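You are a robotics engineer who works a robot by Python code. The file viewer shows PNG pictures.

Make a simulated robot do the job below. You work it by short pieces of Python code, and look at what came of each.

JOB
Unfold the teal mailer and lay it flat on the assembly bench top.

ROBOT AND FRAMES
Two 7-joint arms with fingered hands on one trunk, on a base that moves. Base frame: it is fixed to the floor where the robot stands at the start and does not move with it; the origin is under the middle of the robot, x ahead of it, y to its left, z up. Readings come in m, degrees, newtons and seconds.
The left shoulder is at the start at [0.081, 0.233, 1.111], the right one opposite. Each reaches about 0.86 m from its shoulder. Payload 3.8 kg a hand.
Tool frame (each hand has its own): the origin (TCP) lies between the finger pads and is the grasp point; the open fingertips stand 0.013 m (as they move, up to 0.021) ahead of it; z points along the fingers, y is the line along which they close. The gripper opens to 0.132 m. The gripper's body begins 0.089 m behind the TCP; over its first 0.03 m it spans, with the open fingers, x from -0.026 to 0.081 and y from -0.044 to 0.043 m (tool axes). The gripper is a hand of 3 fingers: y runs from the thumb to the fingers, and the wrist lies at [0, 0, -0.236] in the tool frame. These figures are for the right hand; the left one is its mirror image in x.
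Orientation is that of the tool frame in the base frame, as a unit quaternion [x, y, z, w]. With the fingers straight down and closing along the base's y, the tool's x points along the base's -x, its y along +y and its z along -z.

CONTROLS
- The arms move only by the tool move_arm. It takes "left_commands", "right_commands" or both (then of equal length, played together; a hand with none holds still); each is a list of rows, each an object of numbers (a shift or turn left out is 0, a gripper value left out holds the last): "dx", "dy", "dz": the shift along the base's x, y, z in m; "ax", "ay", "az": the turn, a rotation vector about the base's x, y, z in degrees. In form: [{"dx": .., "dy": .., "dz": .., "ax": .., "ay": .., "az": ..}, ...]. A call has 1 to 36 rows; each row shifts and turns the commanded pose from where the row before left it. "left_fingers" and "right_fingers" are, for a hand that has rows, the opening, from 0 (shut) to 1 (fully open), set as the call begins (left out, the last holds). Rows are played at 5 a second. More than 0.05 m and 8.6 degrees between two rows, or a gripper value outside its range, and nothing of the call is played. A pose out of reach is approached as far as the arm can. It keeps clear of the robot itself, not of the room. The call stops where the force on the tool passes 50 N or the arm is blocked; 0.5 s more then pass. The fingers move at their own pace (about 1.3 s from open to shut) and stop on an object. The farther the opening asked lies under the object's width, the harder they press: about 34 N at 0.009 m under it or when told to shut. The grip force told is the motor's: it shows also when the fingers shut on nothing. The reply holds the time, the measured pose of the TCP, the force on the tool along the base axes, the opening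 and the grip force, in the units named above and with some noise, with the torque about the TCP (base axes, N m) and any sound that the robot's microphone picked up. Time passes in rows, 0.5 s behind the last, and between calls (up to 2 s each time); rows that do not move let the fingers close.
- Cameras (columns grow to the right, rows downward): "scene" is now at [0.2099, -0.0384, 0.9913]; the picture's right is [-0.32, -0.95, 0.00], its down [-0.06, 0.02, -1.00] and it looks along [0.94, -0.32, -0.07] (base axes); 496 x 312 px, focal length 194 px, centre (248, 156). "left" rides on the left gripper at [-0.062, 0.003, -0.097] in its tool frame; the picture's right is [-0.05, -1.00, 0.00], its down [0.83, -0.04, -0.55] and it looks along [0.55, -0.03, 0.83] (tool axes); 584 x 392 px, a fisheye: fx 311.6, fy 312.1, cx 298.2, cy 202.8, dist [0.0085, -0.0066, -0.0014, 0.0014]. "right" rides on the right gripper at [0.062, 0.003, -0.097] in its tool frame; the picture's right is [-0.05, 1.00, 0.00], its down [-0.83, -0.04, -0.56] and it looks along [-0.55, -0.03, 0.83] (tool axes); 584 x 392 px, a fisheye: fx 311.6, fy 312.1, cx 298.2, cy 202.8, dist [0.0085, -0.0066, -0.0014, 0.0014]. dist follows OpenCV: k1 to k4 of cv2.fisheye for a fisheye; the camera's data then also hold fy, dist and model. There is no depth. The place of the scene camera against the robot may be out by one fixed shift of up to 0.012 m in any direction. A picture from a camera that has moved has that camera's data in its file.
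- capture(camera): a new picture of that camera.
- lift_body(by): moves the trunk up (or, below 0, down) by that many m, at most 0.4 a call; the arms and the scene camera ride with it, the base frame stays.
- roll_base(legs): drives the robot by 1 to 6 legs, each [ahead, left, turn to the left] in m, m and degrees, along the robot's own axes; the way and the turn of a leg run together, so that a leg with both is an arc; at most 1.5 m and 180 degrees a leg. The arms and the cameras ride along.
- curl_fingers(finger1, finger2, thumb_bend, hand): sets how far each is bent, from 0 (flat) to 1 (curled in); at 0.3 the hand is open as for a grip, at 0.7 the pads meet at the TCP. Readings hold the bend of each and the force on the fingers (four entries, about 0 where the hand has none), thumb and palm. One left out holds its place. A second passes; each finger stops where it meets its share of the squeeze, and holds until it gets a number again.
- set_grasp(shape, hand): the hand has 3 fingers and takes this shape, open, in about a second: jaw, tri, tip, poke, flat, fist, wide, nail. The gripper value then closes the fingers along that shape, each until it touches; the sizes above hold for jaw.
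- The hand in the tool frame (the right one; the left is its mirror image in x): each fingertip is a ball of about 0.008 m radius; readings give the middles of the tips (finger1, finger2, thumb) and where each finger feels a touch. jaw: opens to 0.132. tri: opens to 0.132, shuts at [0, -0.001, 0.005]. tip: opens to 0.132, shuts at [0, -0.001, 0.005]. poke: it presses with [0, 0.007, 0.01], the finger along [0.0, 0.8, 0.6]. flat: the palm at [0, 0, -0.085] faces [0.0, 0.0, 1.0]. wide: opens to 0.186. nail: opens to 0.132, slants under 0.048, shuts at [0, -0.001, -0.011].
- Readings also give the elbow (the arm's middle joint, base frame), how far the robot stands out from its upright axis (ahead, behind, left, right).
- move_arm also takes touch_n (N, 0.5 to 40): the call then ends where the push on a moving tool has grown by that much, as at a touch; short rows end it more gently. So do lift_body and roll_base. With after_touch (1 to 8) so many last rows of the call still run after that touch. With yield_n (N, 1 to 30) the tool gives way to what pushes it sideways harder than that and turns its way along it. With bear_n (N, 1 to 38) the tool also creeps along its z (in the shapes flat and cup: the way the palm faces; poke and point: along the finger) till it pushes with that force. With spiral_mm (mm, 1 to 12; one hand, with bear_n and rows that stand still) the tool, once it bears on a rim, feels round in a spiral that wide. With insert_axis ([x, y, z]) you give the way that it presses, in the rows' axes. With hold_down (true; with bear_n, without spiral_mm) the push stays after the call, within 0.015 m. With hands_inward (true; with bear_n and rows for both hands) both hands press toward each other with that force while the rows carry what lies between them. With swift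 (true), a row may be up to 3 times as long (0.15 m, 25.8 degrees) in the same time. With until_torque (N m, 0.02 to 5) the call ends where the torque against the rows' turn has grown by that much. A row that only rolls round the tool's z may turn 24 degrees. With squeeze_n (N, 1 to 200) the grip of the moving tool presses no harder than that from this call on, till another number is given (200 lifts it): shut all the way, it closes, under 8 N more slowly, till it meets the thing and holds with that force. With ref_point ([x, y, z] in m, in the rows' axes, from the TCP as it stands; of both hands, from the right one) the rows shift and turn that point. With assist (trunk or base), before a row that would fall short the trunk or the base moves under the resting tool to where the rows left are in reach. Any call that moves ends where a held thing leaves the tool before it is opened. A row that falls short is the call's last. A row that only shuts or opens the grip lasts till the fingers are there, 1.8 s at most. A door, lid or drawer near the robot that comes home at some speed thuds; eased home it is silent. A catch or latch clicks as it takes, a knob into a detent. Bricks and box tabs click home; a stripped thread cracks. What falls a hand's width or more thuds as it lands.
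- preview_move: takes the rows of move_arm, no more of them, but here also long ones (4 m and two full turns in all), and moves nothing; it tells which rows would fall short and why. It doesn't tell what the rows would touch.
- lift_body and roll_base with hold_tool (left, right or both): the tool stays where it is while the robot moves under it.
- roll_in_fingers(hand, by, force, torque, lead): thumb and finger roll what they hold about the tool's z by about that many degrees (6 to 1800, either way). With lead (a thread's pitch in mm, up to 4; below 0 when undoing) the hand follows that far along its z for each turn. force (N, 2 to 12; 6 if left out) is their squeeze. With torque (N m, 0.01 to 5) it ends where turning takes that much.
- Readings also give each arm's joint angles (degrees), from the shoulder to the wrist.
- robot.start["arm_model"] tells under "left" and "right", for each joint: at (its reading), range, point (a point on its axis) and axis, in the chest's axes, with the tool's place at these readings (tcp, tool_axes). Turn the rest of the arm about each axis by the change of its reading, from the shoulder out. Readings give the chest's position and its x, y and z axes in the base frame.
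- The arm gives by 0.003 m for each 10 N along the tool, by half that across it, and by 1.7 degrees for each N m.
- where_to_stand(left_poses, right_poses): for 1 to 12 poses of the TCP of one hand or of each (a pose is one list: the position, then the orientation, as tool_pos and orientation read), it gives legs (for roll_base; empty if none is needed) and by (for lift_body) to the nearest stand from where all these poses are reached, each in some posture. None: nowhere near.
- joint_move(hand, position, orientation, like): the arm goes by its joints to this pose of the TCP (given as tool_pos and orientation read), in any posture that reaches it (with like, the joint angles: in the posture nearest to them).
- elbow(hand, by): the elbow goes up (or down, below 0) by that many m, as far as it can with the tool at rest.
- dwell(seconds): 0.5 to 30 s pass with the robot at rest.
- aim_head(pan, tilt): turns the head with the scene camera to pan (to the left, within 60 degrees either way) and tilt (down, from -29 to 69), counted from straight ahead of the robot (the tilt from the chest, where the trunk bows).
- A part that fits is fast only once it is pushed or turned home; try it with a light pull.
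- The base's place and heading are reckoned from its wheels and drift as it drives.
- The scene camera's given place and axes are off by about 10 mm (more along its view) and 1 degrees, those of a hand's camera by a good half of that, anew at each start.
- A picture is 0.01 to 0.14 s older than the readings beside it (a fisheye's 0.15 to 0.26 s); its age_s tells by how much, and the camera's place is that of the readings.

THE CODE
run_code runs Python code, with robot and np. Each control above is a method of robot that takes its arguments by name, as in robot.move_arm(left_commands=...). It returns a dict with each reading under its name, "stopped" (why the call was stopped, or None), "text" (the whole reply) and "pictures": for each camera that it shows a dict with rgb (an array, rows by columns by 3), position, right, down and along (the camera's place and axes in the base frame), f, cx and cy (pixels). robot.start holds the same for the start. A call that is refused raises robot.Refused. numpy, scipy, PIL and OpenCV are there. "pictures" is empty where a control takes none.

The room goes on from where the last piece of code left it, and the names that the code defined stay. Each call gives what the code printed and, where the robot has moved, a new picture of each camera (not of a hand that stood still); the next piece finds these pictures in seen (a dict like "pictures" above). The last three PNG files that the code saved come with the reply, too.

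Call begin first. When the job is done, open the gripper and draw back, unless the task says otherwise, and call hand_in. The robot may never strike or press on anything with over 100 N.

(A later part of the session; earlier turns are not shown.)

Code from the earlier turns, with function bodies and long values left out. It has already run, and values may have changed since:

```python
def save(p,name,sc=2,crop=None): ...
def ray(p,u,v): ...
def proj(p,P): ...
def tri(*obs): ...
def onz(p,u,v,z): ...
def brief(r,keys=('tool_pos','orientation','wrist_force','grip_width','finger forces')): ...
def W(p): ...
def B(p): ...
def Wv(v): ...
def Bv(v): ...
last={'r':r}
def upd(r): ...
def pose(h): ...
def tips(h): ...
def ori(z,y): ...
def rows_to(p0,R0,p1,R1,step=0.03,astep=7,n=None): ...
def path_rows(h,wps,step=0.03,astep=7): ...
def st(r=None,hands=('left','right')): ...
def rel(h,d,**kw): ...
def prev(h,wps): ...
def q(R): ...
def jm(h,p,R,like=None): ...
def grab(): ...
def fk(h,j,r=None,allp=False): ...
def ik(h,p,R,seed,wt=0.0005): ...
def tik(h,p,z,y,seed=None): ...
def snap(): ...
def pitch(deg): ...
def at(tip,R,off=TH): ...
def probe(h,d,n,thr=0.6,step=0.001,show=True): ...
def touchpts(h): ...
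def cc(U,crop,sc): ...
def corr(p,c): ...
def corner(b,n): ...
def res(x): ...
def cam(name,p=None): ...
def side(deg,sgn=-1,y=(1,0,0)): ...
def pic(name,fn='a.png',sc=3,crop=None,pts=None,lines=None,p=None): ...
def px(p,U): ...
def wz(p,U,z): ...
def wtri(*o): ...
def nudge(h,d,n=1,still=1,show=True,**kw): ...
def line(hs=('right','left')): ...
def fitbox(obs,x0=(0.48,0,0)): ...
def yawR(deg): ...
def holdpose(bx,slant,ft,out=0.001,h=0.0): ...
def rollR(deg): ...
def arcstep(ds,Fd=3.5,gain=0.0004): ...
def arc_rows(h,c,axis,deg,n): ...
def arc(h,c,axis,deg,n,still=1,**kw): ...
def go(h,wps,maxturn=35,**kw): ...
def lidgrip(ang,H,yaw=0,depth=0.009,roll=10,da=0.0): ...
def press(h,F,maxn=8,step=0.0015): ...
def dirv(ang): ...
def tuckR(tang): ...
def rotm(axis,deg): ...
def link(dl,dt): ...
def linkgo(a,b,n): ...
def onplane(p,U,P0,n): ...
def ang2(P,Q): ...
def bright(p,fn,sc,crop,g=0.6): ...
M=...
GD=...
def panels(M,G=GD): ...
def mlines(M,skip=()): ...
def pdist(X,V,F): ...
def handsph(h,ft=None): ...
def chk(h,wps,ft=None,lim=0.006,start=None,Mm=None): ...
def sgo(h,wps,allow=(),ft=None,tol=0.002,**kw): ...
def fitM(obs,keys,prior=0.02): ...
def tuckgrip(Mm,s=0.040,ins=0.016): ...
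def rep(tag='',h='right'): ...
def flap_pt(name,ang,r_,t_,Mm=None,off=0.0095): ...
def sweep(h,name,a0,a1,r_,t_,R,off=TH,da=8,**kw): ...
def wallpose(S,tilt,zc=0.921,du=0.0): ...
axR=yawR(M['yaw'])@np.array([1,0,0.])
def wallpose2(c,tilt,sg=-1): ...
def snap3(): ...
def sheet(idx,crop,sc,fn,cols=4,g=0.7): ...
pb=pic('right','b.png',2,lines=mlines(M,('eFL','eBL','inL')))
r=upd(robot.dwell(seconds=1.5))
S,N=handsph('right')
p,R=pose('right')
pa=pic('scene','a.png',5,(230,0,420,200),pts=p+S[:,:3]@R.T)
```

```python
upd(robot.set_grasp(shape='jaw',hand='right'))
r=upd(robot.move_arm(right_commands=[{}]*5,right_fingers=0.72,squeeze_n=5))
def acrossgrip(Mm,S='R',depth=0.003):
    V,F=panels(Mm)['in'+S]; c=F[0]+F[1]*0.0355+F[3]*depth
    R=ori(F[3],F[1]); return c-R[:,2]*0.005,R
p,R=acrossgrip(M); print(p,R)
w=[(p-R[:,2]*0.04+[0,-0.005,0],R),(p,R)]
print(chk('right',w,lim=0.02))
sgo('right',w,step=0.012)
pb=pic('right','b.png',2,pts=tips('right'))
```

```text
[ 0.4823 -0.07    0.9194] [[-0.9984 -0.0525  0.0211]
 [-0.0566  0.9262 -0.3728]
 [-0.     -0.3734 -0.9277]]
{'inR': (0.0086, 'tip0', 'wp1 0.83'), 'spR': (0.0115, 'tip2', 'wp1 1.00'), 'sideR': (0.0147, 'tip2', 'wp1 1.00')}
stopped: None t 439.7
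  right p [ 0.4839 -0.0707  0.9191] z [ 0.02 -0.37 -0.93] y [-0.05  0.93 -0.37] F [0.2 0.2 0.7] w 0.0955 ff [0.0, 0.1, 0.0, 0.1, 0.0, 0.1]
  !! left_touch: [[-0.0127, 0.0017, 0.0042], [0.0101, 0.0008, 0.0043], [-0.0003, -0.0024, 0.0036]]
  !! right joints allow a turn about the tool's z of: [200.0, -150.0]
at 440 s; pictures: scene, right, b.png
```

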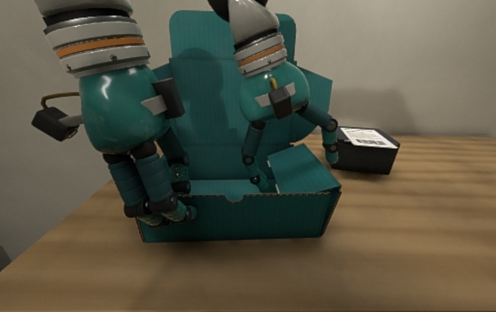

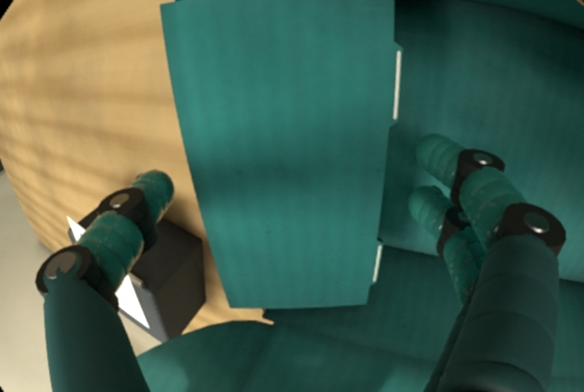

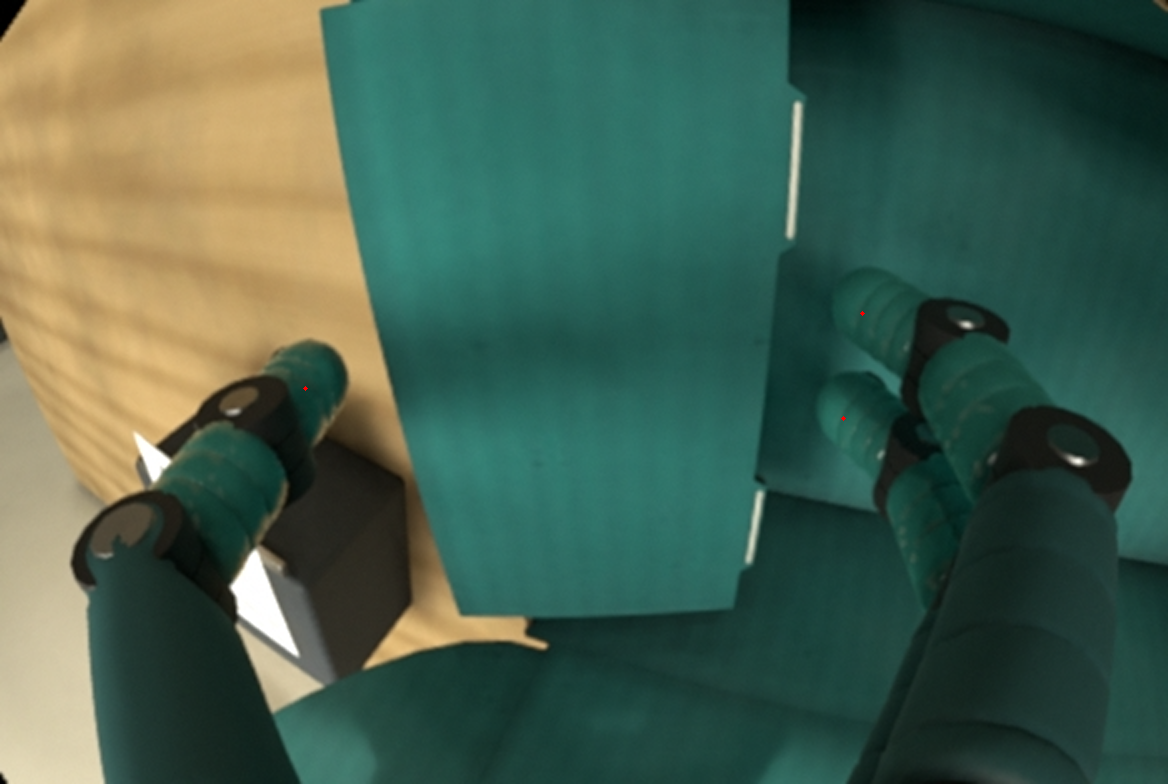

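```python
p,R=acrossgrip(M,depth=0.005); go('right',[(p+R[:,1]*-0.001,R)],quiet=True)
r=upd(robot.move_arm(right_commands=[{}]*7,right_fingers=0.3,squeeze_n=4)); line(); print(r['right_grip_width'])
I0=panels(M)['inR'][1][0]; print(I0)
for i in range(4):
    r=arc('right',I0,axR,14,4,still=1); rep(14*(i+1))
    if np.linalg.norm(r['right_wrist_force'])>6 or r['stopped'] or r['right_finger forces'][4]<0.5: break
pa=pic('scene','a.png',5,(200,60,420,260))
pb=pic('right','b.png',2)
```

```text
r thumb [ 0.4835 -0.111   0.9298] F [ 0.7 -2.4  1.6] ff [1.2 1.1 3.9 0. ] touch [[0.4679, -0.0329, 0.9172], [0.4917, -0.0328, 0.9166], [0.4841, -0.1037, 0.9309]]
  l thumb [0.4089 0.0794 0.9059] F [-1.   0.6  3.8] ff [ 8.5  6.1 13.9  0. ] touch [[0.398, 0.0916, 0.901], [0.3996, 0.068, 0.9058], [0.4032, 0.0787, 0.906]]
0.0537
[ 0.4842 -0.1036  0.9308]
14 F [ 0.6 -0.9 -1.6] M [-0.   -0.03  0.  ] ff [1.5 1.1 3.9] w 0.0531 other [-2.1 -0.3  4.4]   
28 F [ 0.8 -1.2 -1.2] M [-0.03 -0.01  0.02] ff [1.4 1.  4. ] w 0.0531 other [-1.3  0.4  3.5]   
42 F [-0.3 -1.7  0.2] M [-0.07 -0.02 -0.02] ff [1.4 1.2 4. ] w 0.0536 other [-1.4 -0.2  3.1]   
56 F [ 0.5 -1.1 -0.5] M [-0.06 -0.01  0.03] ff [1.7 1.3 4.6] w 0.0537 other [-1.1  1.5  3.2]
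at 448 s; pictures: scene, right, a.png, b.png
```

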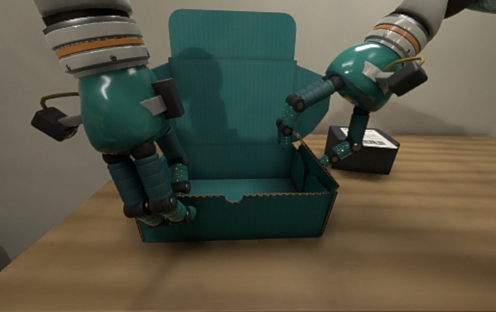

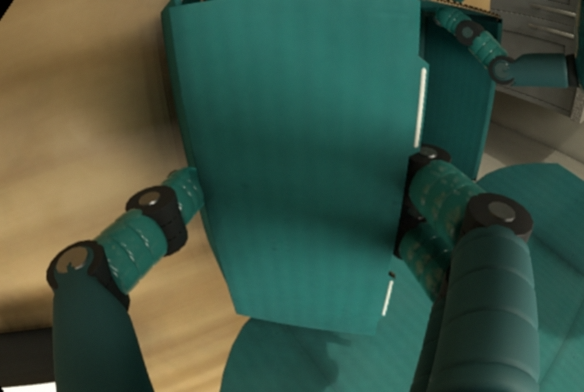

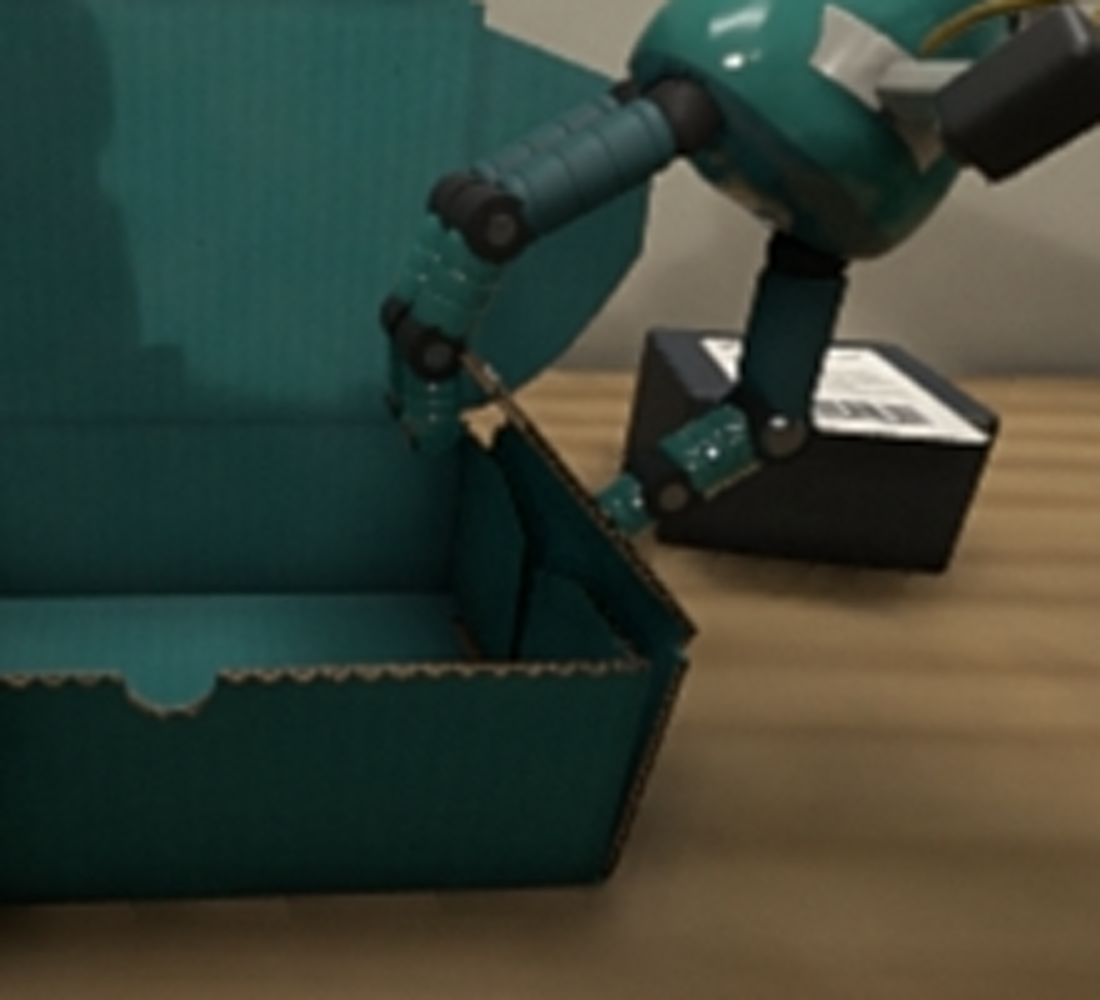

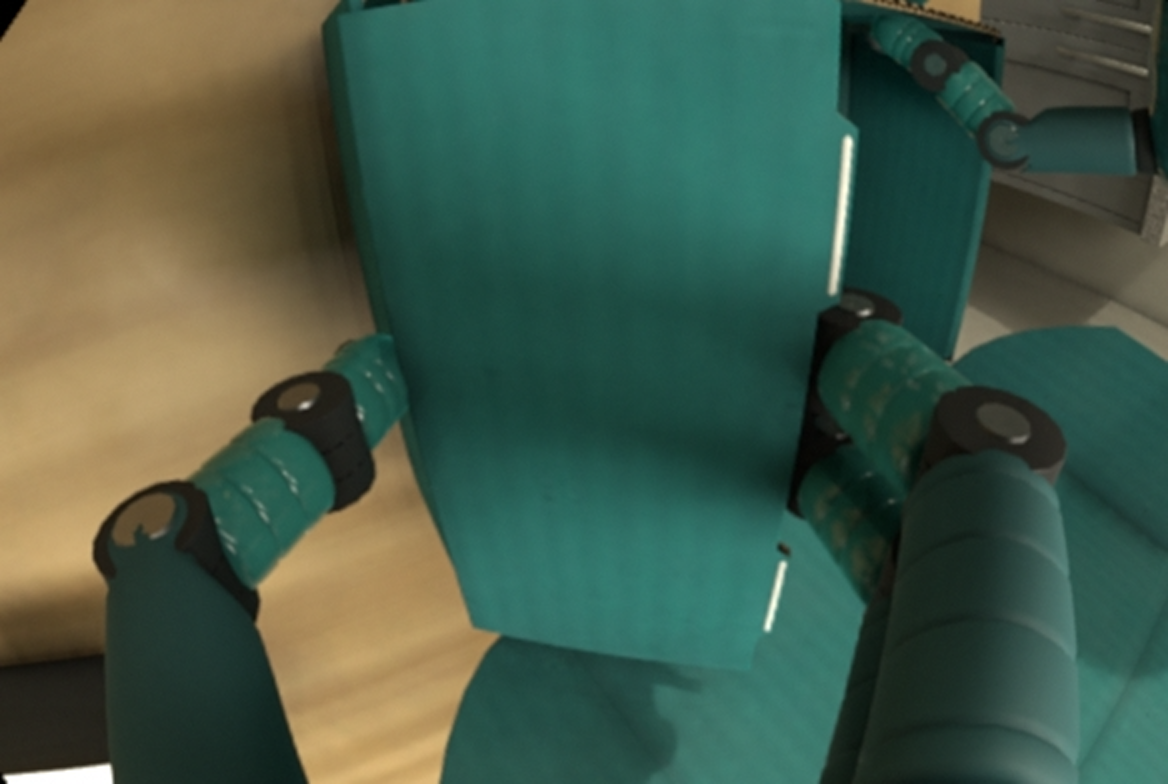

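```python
M.update(sideR=82,spR=0,inR=50,eFR=86,eBR=86)
upd(robot.curl_fingers(thumb_bend=0.0,hand='right')); r=upd(robot.dwell(seconds=1)); line(('right',))
pa=pic('scene','a.png',5,(200,60,420,260),lines=mlines(M,('eFL','eBL','inL')))
ftR=np.array(r['right_fingertips']); FT=(ftR[0]+ftR[1])/2; print(ftR)
p,R=pose('right'); t0=p+R@FT; print(t0)
Bh=panels(M)['sideR'][1][0]
Rv0=yawR(M['yaw'])@ori((0,0,-1),(0,1,0))
W_=[at(t0,rotm(axR,10)@Rv0,FT)]
for d in range(10,71,10):
    W_.append(at(Bh+rotm(axR,d)@(t0-Bh),rotm(axR,10)@Rv0,FT))
s0=(p,R)
for i,w in enumerate(W_):
    print(i,w[0].round(3),chk('right',[w],start=s0,lim=0.01,Mm=dict(M,sideR=82-10*i,inR=58))); s0=w
```

```text
r thumb [ 0.485  -0.1325  0.9112] F [-0.6  0.2  0. ] ff [0.1 0.  0.  0.1] touch None
[[ 0.012   0.0295  0.0046]
 [-0.0114  0.0301  0.0052]
 [ 0.0007 -0.0678  0.0009]]
[ 0.4802 -0.0495  0.9625]
0 [ 0.482 -0.08   0.962] {'inR': (-0.0099, 'f0.2', 'wp0 0.88')}
1 [ 0.483 -0.1    0.968] {'inR': (-0.007, 'f0.2', 'wp0 1.00')}
2 [ 0.484 -0.12   0.97 ] {'inR': (-0.0045, 'f0.2', 'wp0 1.00')}
3 [ 0.486 -0.141  0.968] {'inR': (-0.0019, 'f0.2', 'wp0 1.00')}
4 [ 0.487 -0.161  0.963] {'inR': (-0.0003, 'f0.2', 'wp0 1.00')}
5 [ 0.488 -0.18   0.955] {'inR': (0.0001, 'tip0', 'wp0 1.00')}
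6 [ 0.489 -0.197  0.943] {'inR': (0.0002, 'tip0', 'wp0 1.00')}
7 [ 0.49  -0.211  0.928] {'inR': (0.0002, 'tip0', 'wp0 1.00')}
at 450 s; pictures: scene, right, a.png
```

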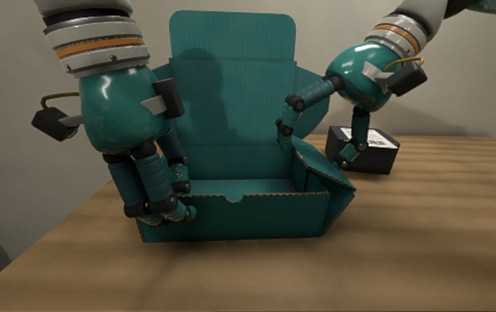

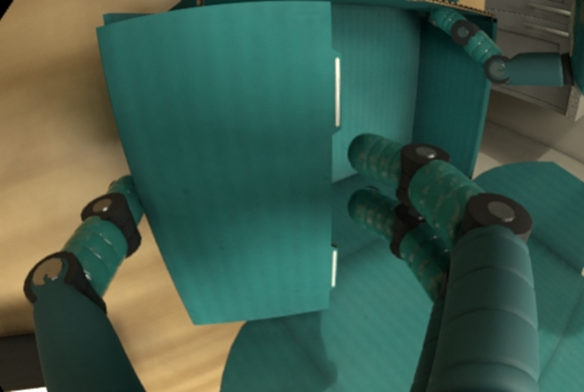

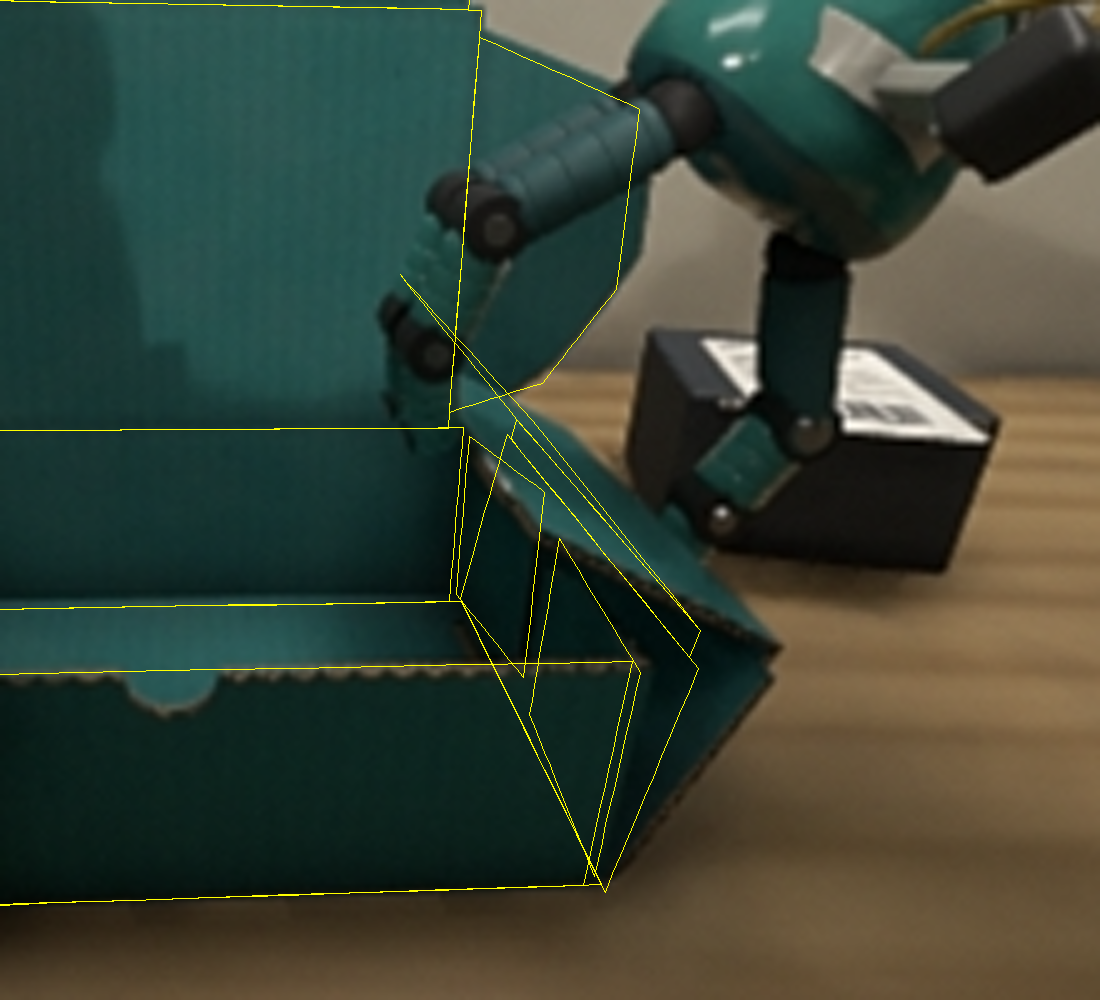

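```python
r=upd(robot.dwell(seconds=1)); print(r['right_fingertips'])
pa=pic('scene','a.png',5,(200,60,420,260)); pb=pic('right','b.png',2)
M.update(sideR=63,spR=0,inR=90)
fitM([(pa,'sideR',0,(603,880)),(pa,'sideR',1,(770,680)),(pa,'inR',0,(779,648)),(pa,'inR',1,(540,530)),
(pb,'sideR',1,(210,29)),(pb,'inR',0,(196,57)),(pb,'inR',3,(392,648)),(pb,'inR',2,(656,622)),(pb,'inR',1,(660,3))],['a','l','yaw','sideR','spR','inR'],prior=0.1)
pa=pic('scene','a.png',5,(200,60,420,260),lines=mlines(M,('eFL','eBL','inL')))
```

```text
[[0.012, 0.0295, 0.0046], [-0.0114, 0.0301, 0.0052], [0.0004, -0.0711, 0.0002]]
{'a': 0.4801, 'l': 0.0228, 'yaw': 2.8246, 'sideR': 65.1096, 'spR': 1.7682, 'inR': 86.9119} res [ 0.4  1.1  0.9  0.6  0.5 -0.6  0.1  0.5  0.7  0.9  0.8  3.4 -4.3 -0.6
  0.8 -1.4  2.1 -2.3]
at 451 s; pictures: scene, right, b.png, a.png
```

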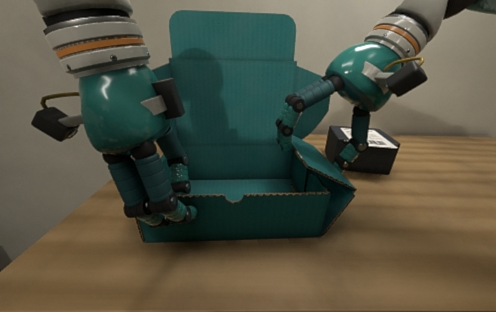

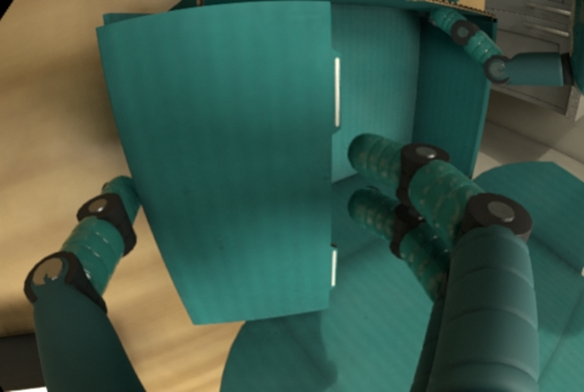

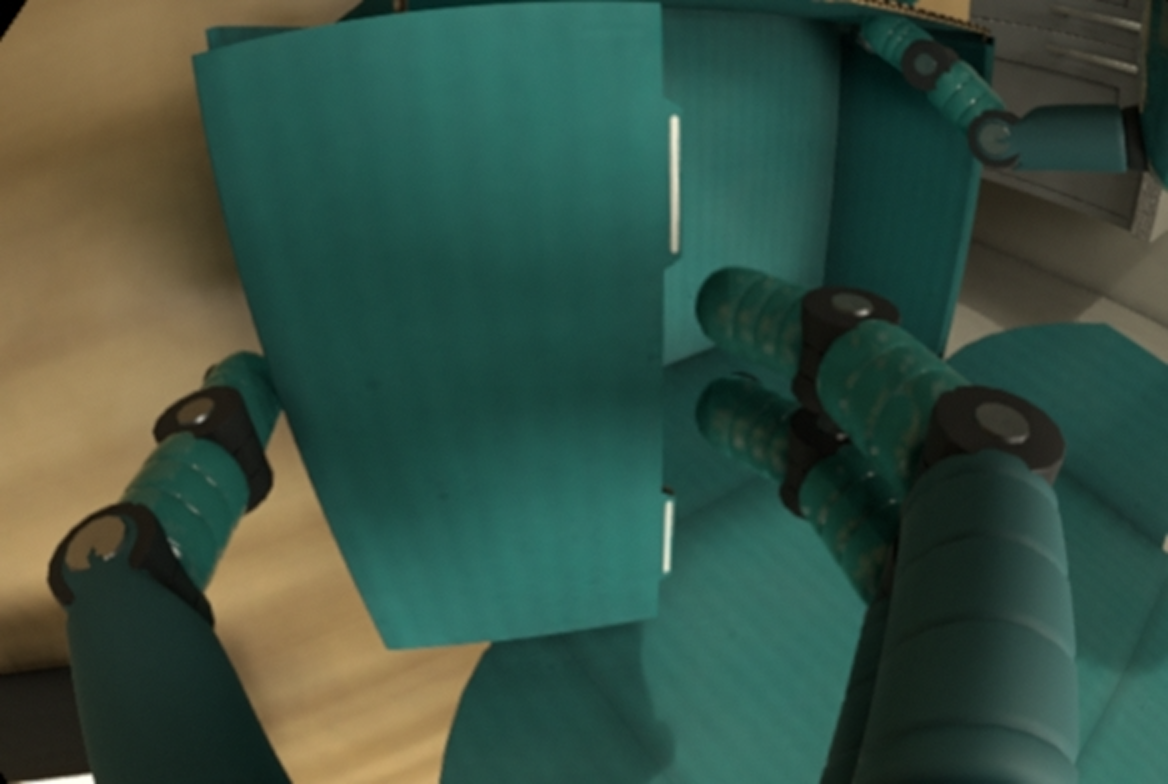

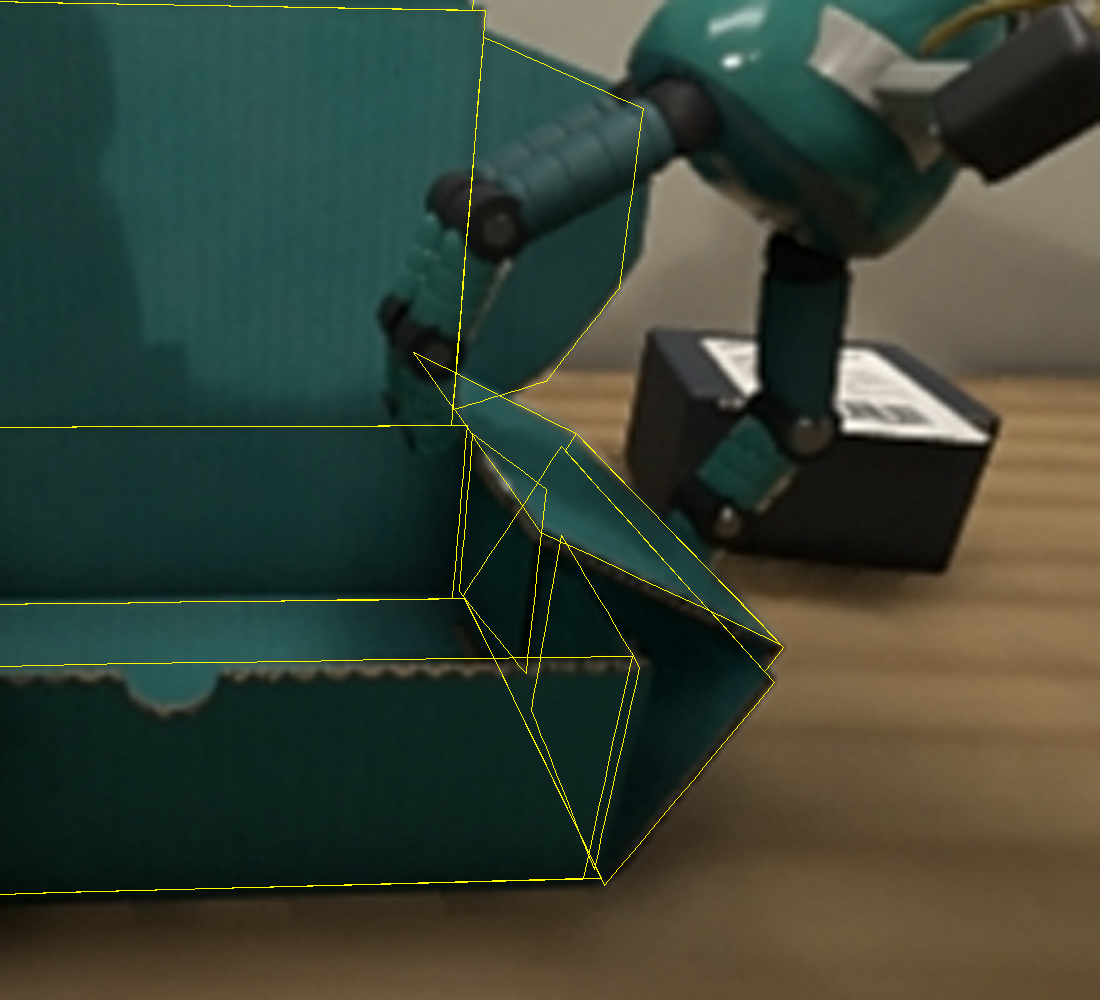

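```python
M['front']=88
p,R=pose('right')
go('right',[(p+[0,-0.003,0.012],None),(p+[0,-0.015,0.06],rotm(axR,-15)@R)],step=0.01,quiet=True)
upd(robot.set_grasp(shape='jaw',hand='right'))
Rb=yawR(M['yaw'])@ori((0,0,-1),(-1,0,0))
r=upd(robot.move_arm(right_commands=[{}]*8,right_fingers=0.04,squeeze_n=20))
Bh=panels(M)['sideR'][1][0]
V,F=panels(M)['inR']; e0=F[0]+F[1]*GD['hi']; print(e0,Bh)
st0=np.array([e0[0],e0[1]+0.030,0.947])
sgo('right',[((0.48,-0.07,1.02),Rv0),((0.48,-0.05,1.02),Rb),(st0+[0,0,0.06],None),(st0,None)],maxturn=95,step=0.02)
pb=pic('right','b.png',2)
```

```text
[ 0.4843 -0.0616  0.9562] [ 0.4858 -0.0926  0.8515]
stopped: None t 462.7
  right p [ 0.4843 -0.033   0.9449] z [ 0.  0. -1.] y [-1.   -0.05  0.  ] F [-0.1  0.3  0.4] w 0.0062 ff [0.0, 0.1, 0.0, 0.1, 0.0, 0.1]
  !! left_touch: [[-0.0121, 0.0017, 0.0051], [0.0109, 0.0004, 0.0049], [0.0, -0.0016, 0.0035]]
  !! right joints allow a turn about the tool's z of: [280.0, -50.0]
at 463 s; pictures: scene, right, b.png
```

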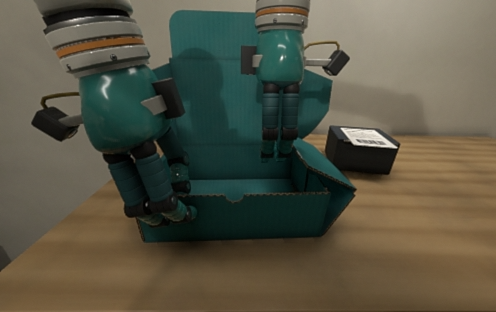

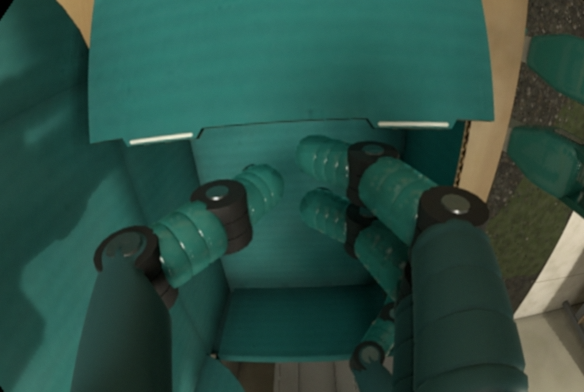

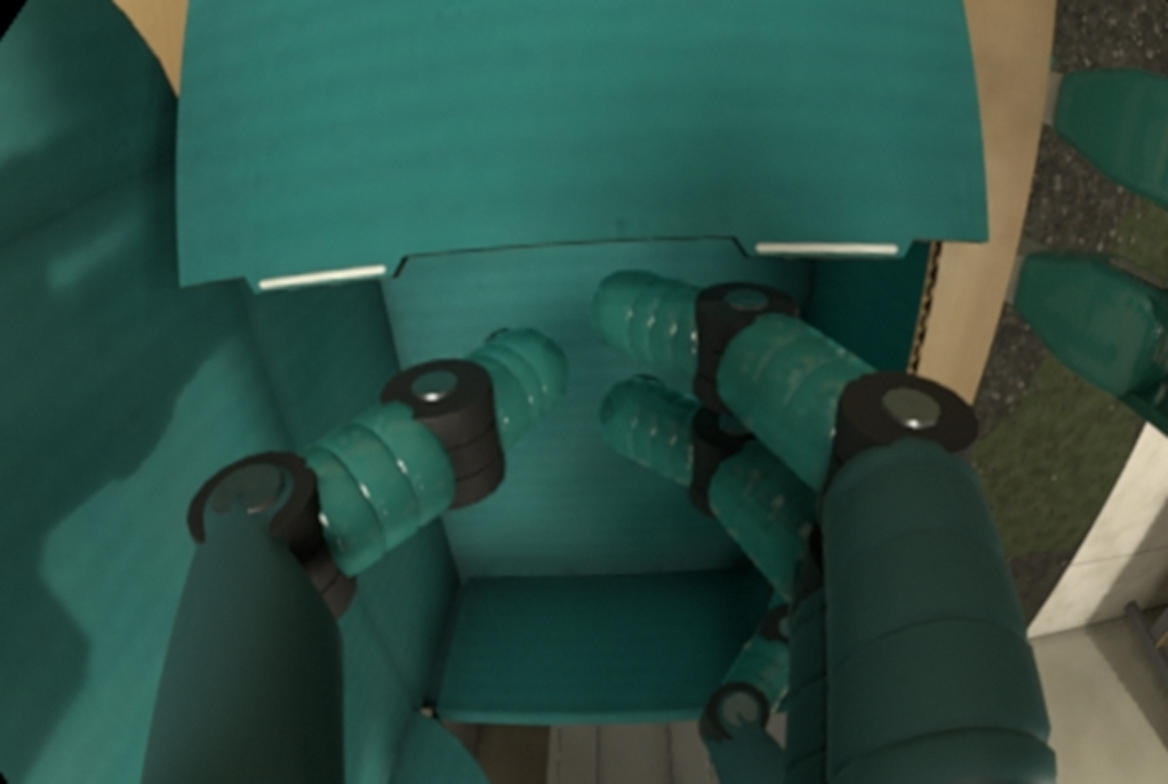

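```python
LLb=yawR(M['yaw'])@np.array([0,1,0.])
def ept(d): return Bh+rotm(axR,d)@(e0-Bh)+LLb*0.021+[0,0,-0.008]
for seg in([0,10,20,30],[40,50,60,66]):
    go('right',[(ept(d),None) for d in seg],step=0.008,quiet=True); rep(seg[-1]); print(pose('right')[0])
pa0=pic('scene','b.png',4,(220,60,460,260))
rel('right',(0,0.025,0.02),step=0.008,quiet=True)
rel('right',(-0.02,0.01,0.04),step=0.015,quiet=True)
pa=pic('scene','a.png',4,(220,60,460,260))
```

```text
30 F [-0.2 -0.   0.6] M [-0.01  0.01  0.02] ff [0.3 0.  0.1] w 0.0055 other [-1.2  0.8  2.8]   
[ 0.4852 -0.0964  0.9519]
66 F [-0.6  0.3  1.3] M [-0.01 -0.01  0.  ] ff [0.6 0.1 0. ] w 0.0058 other [-0.9 -0.3  2.5]   
[ 0.491  -0.1547  0.9147]
at 471 s; pictures: scene, right, b.png, a.png
```

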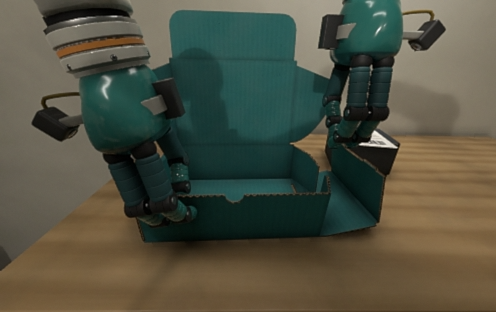

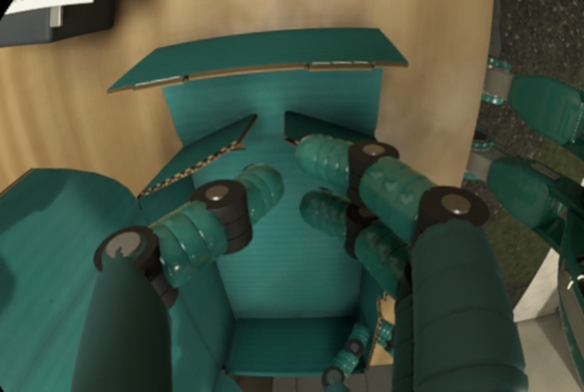

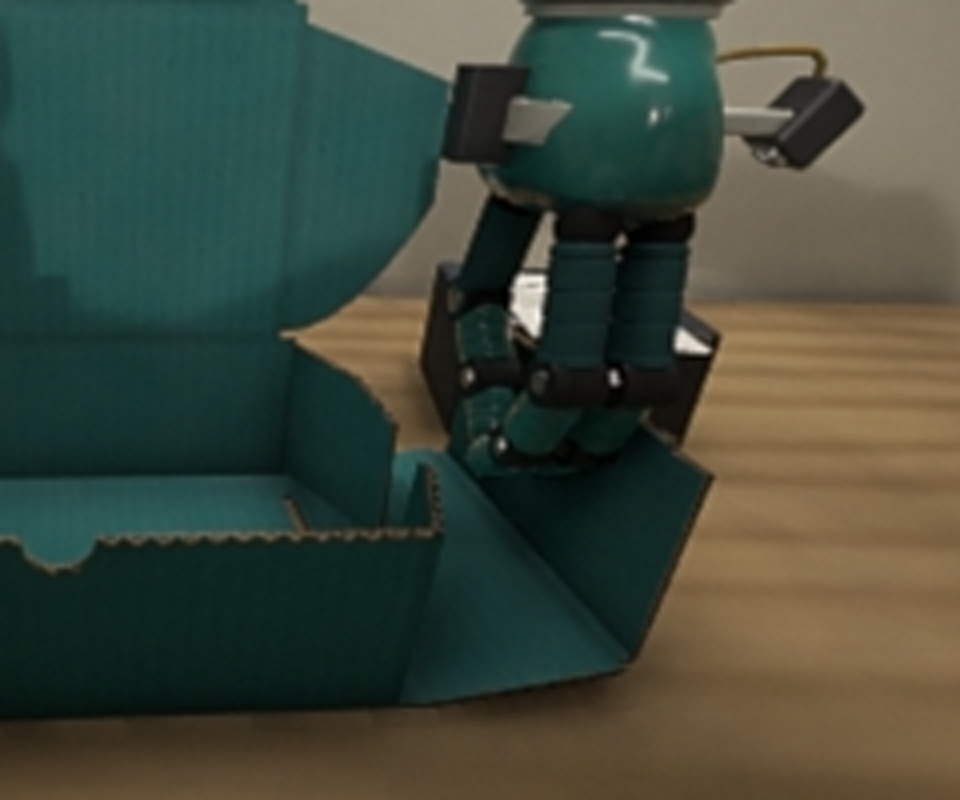

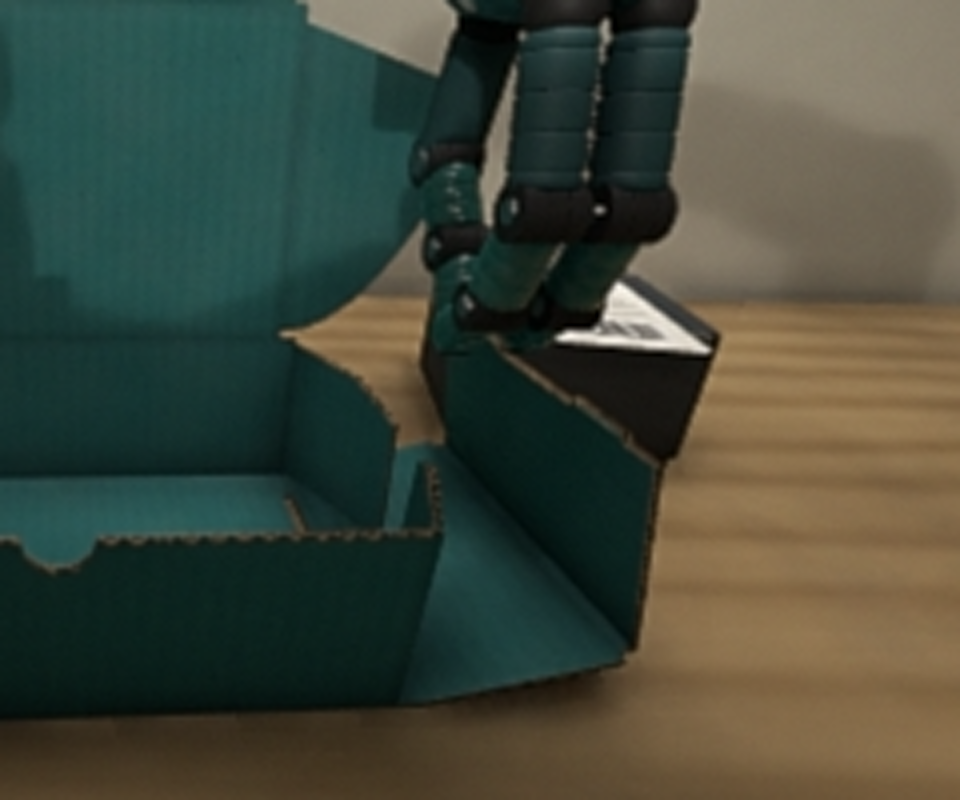

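```python
pb=pic('right','b.png',2)
M.update(sideR=12,spR=2,inR=85,eFR=75,eBR=72)
fitM([(pa,'sideR',0,(402,703)),(pa,'sideR',1,(625,660)),(pa,'inR',0,(636,650)),(pa,'inR',1,(664,462)),(pa,'inR',3,(445,442)),
(pb,'inR',1,(816,130)),(pb,'inR',2,(216,182)),(pb,'inR',(0,3),(500,62)),(pb,'inR',0,(757,60)),(pb,'inR',3,(312,102))],['a','l','yaw','sideR','spR','inR'],prior=0.1)
pa=pic('scene','a.png',4,(220,60,460,260),lines=mlines(M,('eFL','eBL','inL')))
def ingrip(Mm,S='R',beta=50,s=0.038,t=-0.04):
    V,F=panels(Mm)['in'+S]; aa=yawR(Mm['yaw'])[:,0]; b=np.radians(beta)
    R=ori(np.cos(b)*aa-np.sin(b)*F[1],F[3]); return F[0]+s*F[1]+t*aa-R[:,2]*0.005,R
g0=ingrip(M); g1=ingrip(dict(M,sideR=45,spR=0,inR=-15)); print(g0,g1)
w=[((0.45,-0.15,1.0),ori((0.3,0,-1),(0,1,0))),(g0[0]-g0[1][:,2]*0.05,g0[1]),g0]
print(chk('right',w,lim=0.02,ft=[[.012,.024,.005],[-.012,.024,.005],[0,-.024,.004]]))
prev('right',w+[g1])
```

```text
{'a': 0.4813, 'l': 0.0224, 'yaw': 3.1147, 'sideR': 13.6562, 'spR': 2.2224, 'inR': 84.0795} res [ 0.6  0.1 -1.4 -0.2 -1.  -2.  -0.7 -0.1  1.4  0.6  2.5 -0.5 -1.5  1.2
  2.6 -4.4 -1.2  4.2 -3.1]
(array([ 0.4483, -0.1659,  0.912 ]), array([[-0.7589, -0.0535,  0.649 ],
       [-0.1526,  0.9835, -0.0973],
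       [-0.6331, -0.1729, -0.7545]])) (array([ 0.4495, -0.1881,  0.9292]), array([[-0.7952, -0.0272,  0.6058],
       [ 0.5142,  0.4993,  0.6974],
       [-0.3214,  0.866 , -0.383 ]]))
{'inR': (0.0145, 'tip1', 'wp2 1.00'), 'eFR': (0.0154, 'f1.1', 'wp2 1.00'), 'front': (0.0171, 'f0.1', 'wp2 1.00')}
every row is in reach
right fingertips at the last pose, as now bent (base frame): [[0.602, -0.473, 0.933], [0.619, -0.489, 0.941], [0.608, -0.492, 0.919]]
at 471 s; pictures: scene, b.png, a.png
```

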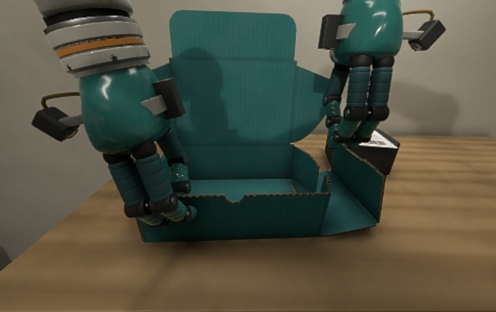

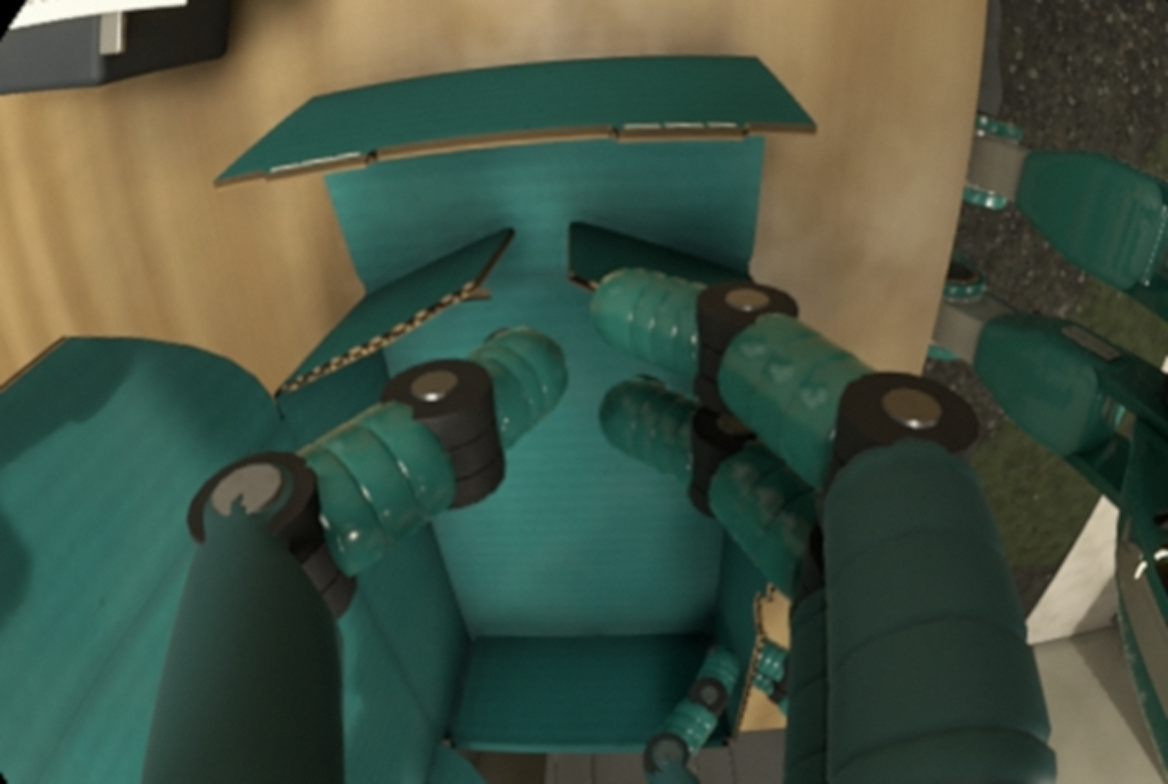

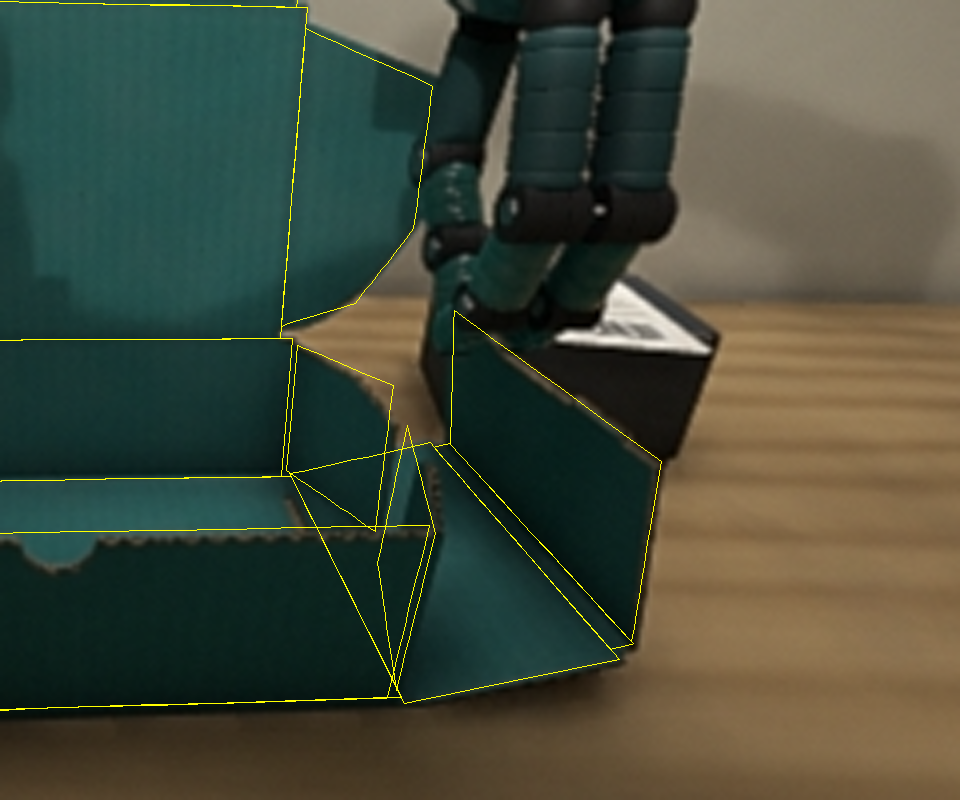

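```python
M.update(a=0.479)
fitM([(pb,'eFR',(1,2),(571,250)),(pb,'eBR',(1,2),(497,255)),(pb,'eBR',(2,3),(380,338)),(pb,'eBR',(0,1),(380,338))][:2]+[(pa,'eBR',(1,2),(393,470))],['eFR','eBR'],prior=0.1)
for k in('eFR','eBR'): print(k,panels(M)[k][0].round(3).tolist())
go('right',[((0.45,-0.14,1.0),None),((0.44,-0.11,1.01),ori((0,0,-1),(0,1,0)))],maxturn=95,quiet=True)
upd(robot.set_grasp(shape='jaw',hand='right'));upd(robot.dwell(seconds=0.7))
upd(robot.curl_fingers(finger1=1,finger2=1,thumb_bend=0.3,hand='right')); r=upd(robot.dwell(seconds=1.5)); print(r['right_fingertips'])
THc=np.array(r['right_fingertips'][2])
def ear_pt(name,ang,r_=0.045,z=0.898,off=0.0095):
    V,F=panels(dict(M,**{name:ang}))[name]; t=(z-F[0][2])/F[2][2]; return F[0]+r_*F[1]+t*F[2]+off*F[3]
RE=rollR(14)@ori((0,0,-1),(0,1,0))
RE2=rollR(14)@ori((0.5,0,-0.87),(0,1,0))
for name,R in(('eFR',RE),('eBR',RE2)):
    s0=at(ear_pt(name,M[name],off=0.02)+[0,0,0.06],R,THc)
    print(name,'in',chk('right',[s0,at(ear_pt(name,M[name],off=0.02),R,THc)],lim=0.012))
    for a in(M[name],50,20,0,-20):
        w=at(ear_pt(name,a),R,THc); print(round(a),w[0].round(3),chk('right',[w],start=w,lim=0.012,Mm=dict(M,**{name:a})))
```

```text
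{'eFR': 72.8439, 'eBR': 68.1737} res [ 0.1  0.  -0.1]
eFR [[0.411, -0.094, 0.921], [0.477, -0.111, 0.923], [0.479, -0.111, 0.857], [0.413, -0.094, 0.855]]
eBR [[0.557, -0.086, 0.855], [0.496, -0.115, 0.862], [0.504, -0.115, 0.928], [0.565, -0.086, 0.92]]
[[0.0122, -0.017, -0.0115], [-0.0123, -0.0184, -0.0124], [0.0004, -0.0778, 0.0033]]
eFR in {'eFR': (0.0085, 'f2.2', 'wp1 1.00')}
73 [ 0.458 -0.021  0.922] {'eFR': (-0.002, 'f2.2', 'wp0 1.00')}
50 [ 0.454 -0.039  0.921] {'eFR': (-0.0014, 'f2.2', 'wp0 1.00')}
20 [ 0.438 -0.057  0.921] {'front': (0.0074, 'tip0', 'wp0 1.00'), 'eFR': (-0.0005, 'f2.2', 'wp0 1.00')}
0 [ 0.424 -0.064  0.92 ] {'front': (-0.0057, 'tip0', 'wp0 1.00'), 'eFR': (-0.0003, 'f2.2', 'wp0 1.00')}
-20 [ 0.408 -0.066  0.92 ] {'front': (0.0011, 'tip1', 'wp0 1.00'), 'eFR': (-0.0001, 'f2.2', 'wp0 1.00')}
eBR in {'eBR': (0.0105, 'tip2', 'wp1 1.00')}
68 [ 0.517 -0.022  0.925] {'eBR': (0.0, 'tip2', 'wp0 1.00')}
50 [ 0.522 -0.035  0.925] {'eBR': (0.0, 'tip2', 'wp0 1.00')}
20 [ 0.539 -0.052  0.923] {'eBR': (-0.0, 'tip2', 'wp0 1.00')}
0 [ 0.554 -0.057  0.921] {'back': (0.0019, 'tip1', 'wp0 1.00'), 'lid': (-0.002, 'tip1', 'wp0 1.00'), 'dustR': (-0.0021, 'tip1', 'wp0 1.00'), 'eBR': (-0.0, 'tip2', 'wp0 1.00')}
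-20 [ 0.57  -0.057  0.919] {'back': (0.001, 'tip0', 'wp0 1.00'), 'lid': (-0.0103, 'f1.1', 'wp0 1.00'), 'dustR': (-0.0024, 'f1.2', 'wp0 1.00'), 'eBR': (0.0, 'tip2', 'wp0 1.00')}
at 479 s; pictures: scene, right
```

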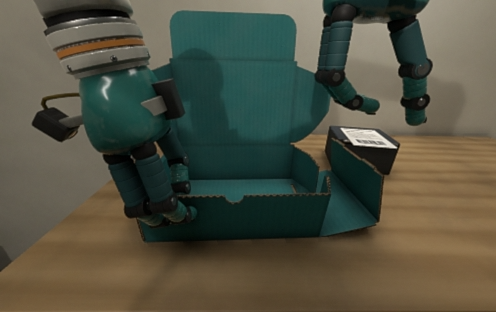

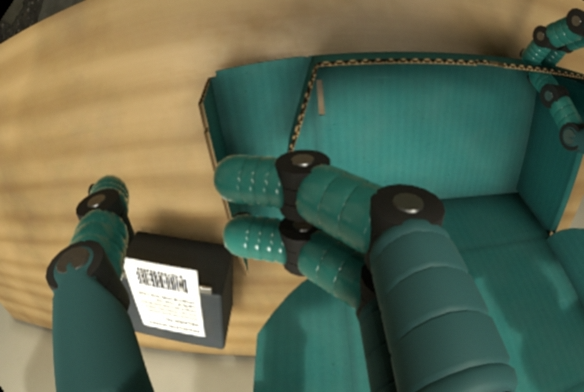

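```python
print(last['r']['right_bend'],last['r']['right_finger forces'])
upd(robot.curl_fingers(finger1=1,finger2=1,hand='right')); r=upd(robot.dwell(seconds=2)); print(r['right_fingertips'],r['right_bend'])
THc=np.array(r['right_fingertips'][2])
RE=rollR(22)@ori((0,0,-1),(0,1,0))
RE2=ori((0.6,-0.25,-0.76),(0,-1,0.3))
for name,R in(('eFR',RE),('eBR',RE2)):
    s0=at(ear_pt(name,M[name],off=0.022)+[0,0,0.06],R,THc)
    print(name,'in',chk('right',[s0,at(ear_pt(name,M[name],off=0.022),R,THc)],lim=0.012,start=s0))
    for a in(M[name],50,20,0,-20):
        w=at(ear_pt(name,a),R,THc); print(round(a),w[0].round(3),chk('right',[w],start=w,lim=0.012,Mm=dict(M,**{name:a})))
    tik('right',w[0].round(3),R[:,2].round(2),R[:,1].round(2),seed=[60,30,-40,120,40,-80,100 if name=='eBR' else 0])
```

```text
[0.84, 0.85, 0.31] [0.0, 0.0, 0.0, 0.1, 0.1, 0.0]
[[0.0118, -0.0221, -0.0438], [-0.0117, -0.0226, -0.0446], [0.0002, -0.0766, 0.0048]] [1.0, 1.0, 0.17]
eFR in {'eFR': (0.0068, 'f2.2', 'wp1 1.00')}
73 [ 0.458 -0.027  0.933] {'eFR': (-0.0057, 'f2.2', 'wp0 1.00')}
50 [ 0.453 -0.045  0.933] {'eFR': (-0.0045, 'f2.2', 'wp0 1.00')}
20 [ 0.438 -0.063  0.932] {'eFR': (-0.0019, 'f2.2', 'wp0 1.00')}
0 [ 0.424 -0.07   0.931] {'inR': (0.0071, 'f2.1', 'wp0 1.00'), 'eFR': (-0.0003, 'f2.2', 'wp0 1.00')}
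-20 [ 0.408 -0.071  0.931] {'inR': (0.0099, 'f2.1', 'wp0 1.00'), 'eFR': (0.0, 'tip2', 'wp0 1.00')}
right [ 0.408 -0.071  0.931] [ 0.    0.37 -0.93] [0.   0.93 0.37] j [ 78.  58. -67. 114.  92. -68. -20.] err 0.000 0.0 margin 30 elbow [ 0.29 -0.43  1.16] wrist [ 0.41 -0.16  1.15]
eBR in {'inR': (-0.0025, 'f1.2', 'wp1 1.00')}
68 [ 0.514 -0.168  0.93 ] {'inR': (-0.0041, 'f1.2', 'wp0 1.00'), 'eBR': (0.0, 'tip2', 'wp0 1.00')}
50 [ 0.52  -0.182  0.93 ] {'inR': (-0.0035, 'f1.2', 'wp0 1.00'), 'eBR': (0.0, 'tip2', 'wp0 1.00')}
20 [ 0.537 -0.198  0.928] {'inR': (0.0023, 'tip1', 'wp0 1.00'), 'eBR': (-0.0, 'tip2', 'wp0 1.00')}
0 [ 0.552 -0.203  0.926] {'inR': (0.0071, 'tip1', 'wp0 1.00'), 'eBR': (-0.0, 'tip2', 'wp0 1.00')}
-20 [ 0.568 -0.203  0.924] {'inR': (0.0072, 'tip1', 'wp0 1.00'), 'eBR': (0.0, 'tip2', 'wp0 1.00')}
right [ 0.568 -0.203  0.924] [ 0.6  -0.25 -0.76] [-0.01 -0.95  0.3 ] j [  47.   28.  -27.  106.    8. -104.  121.] err 0.000 0.0 margin 11 elbow [ 0.25 -0.34  0.97] wrist [ 0.43 -0.14  1.1 ]
at 482 s; pictures: scene, right
```

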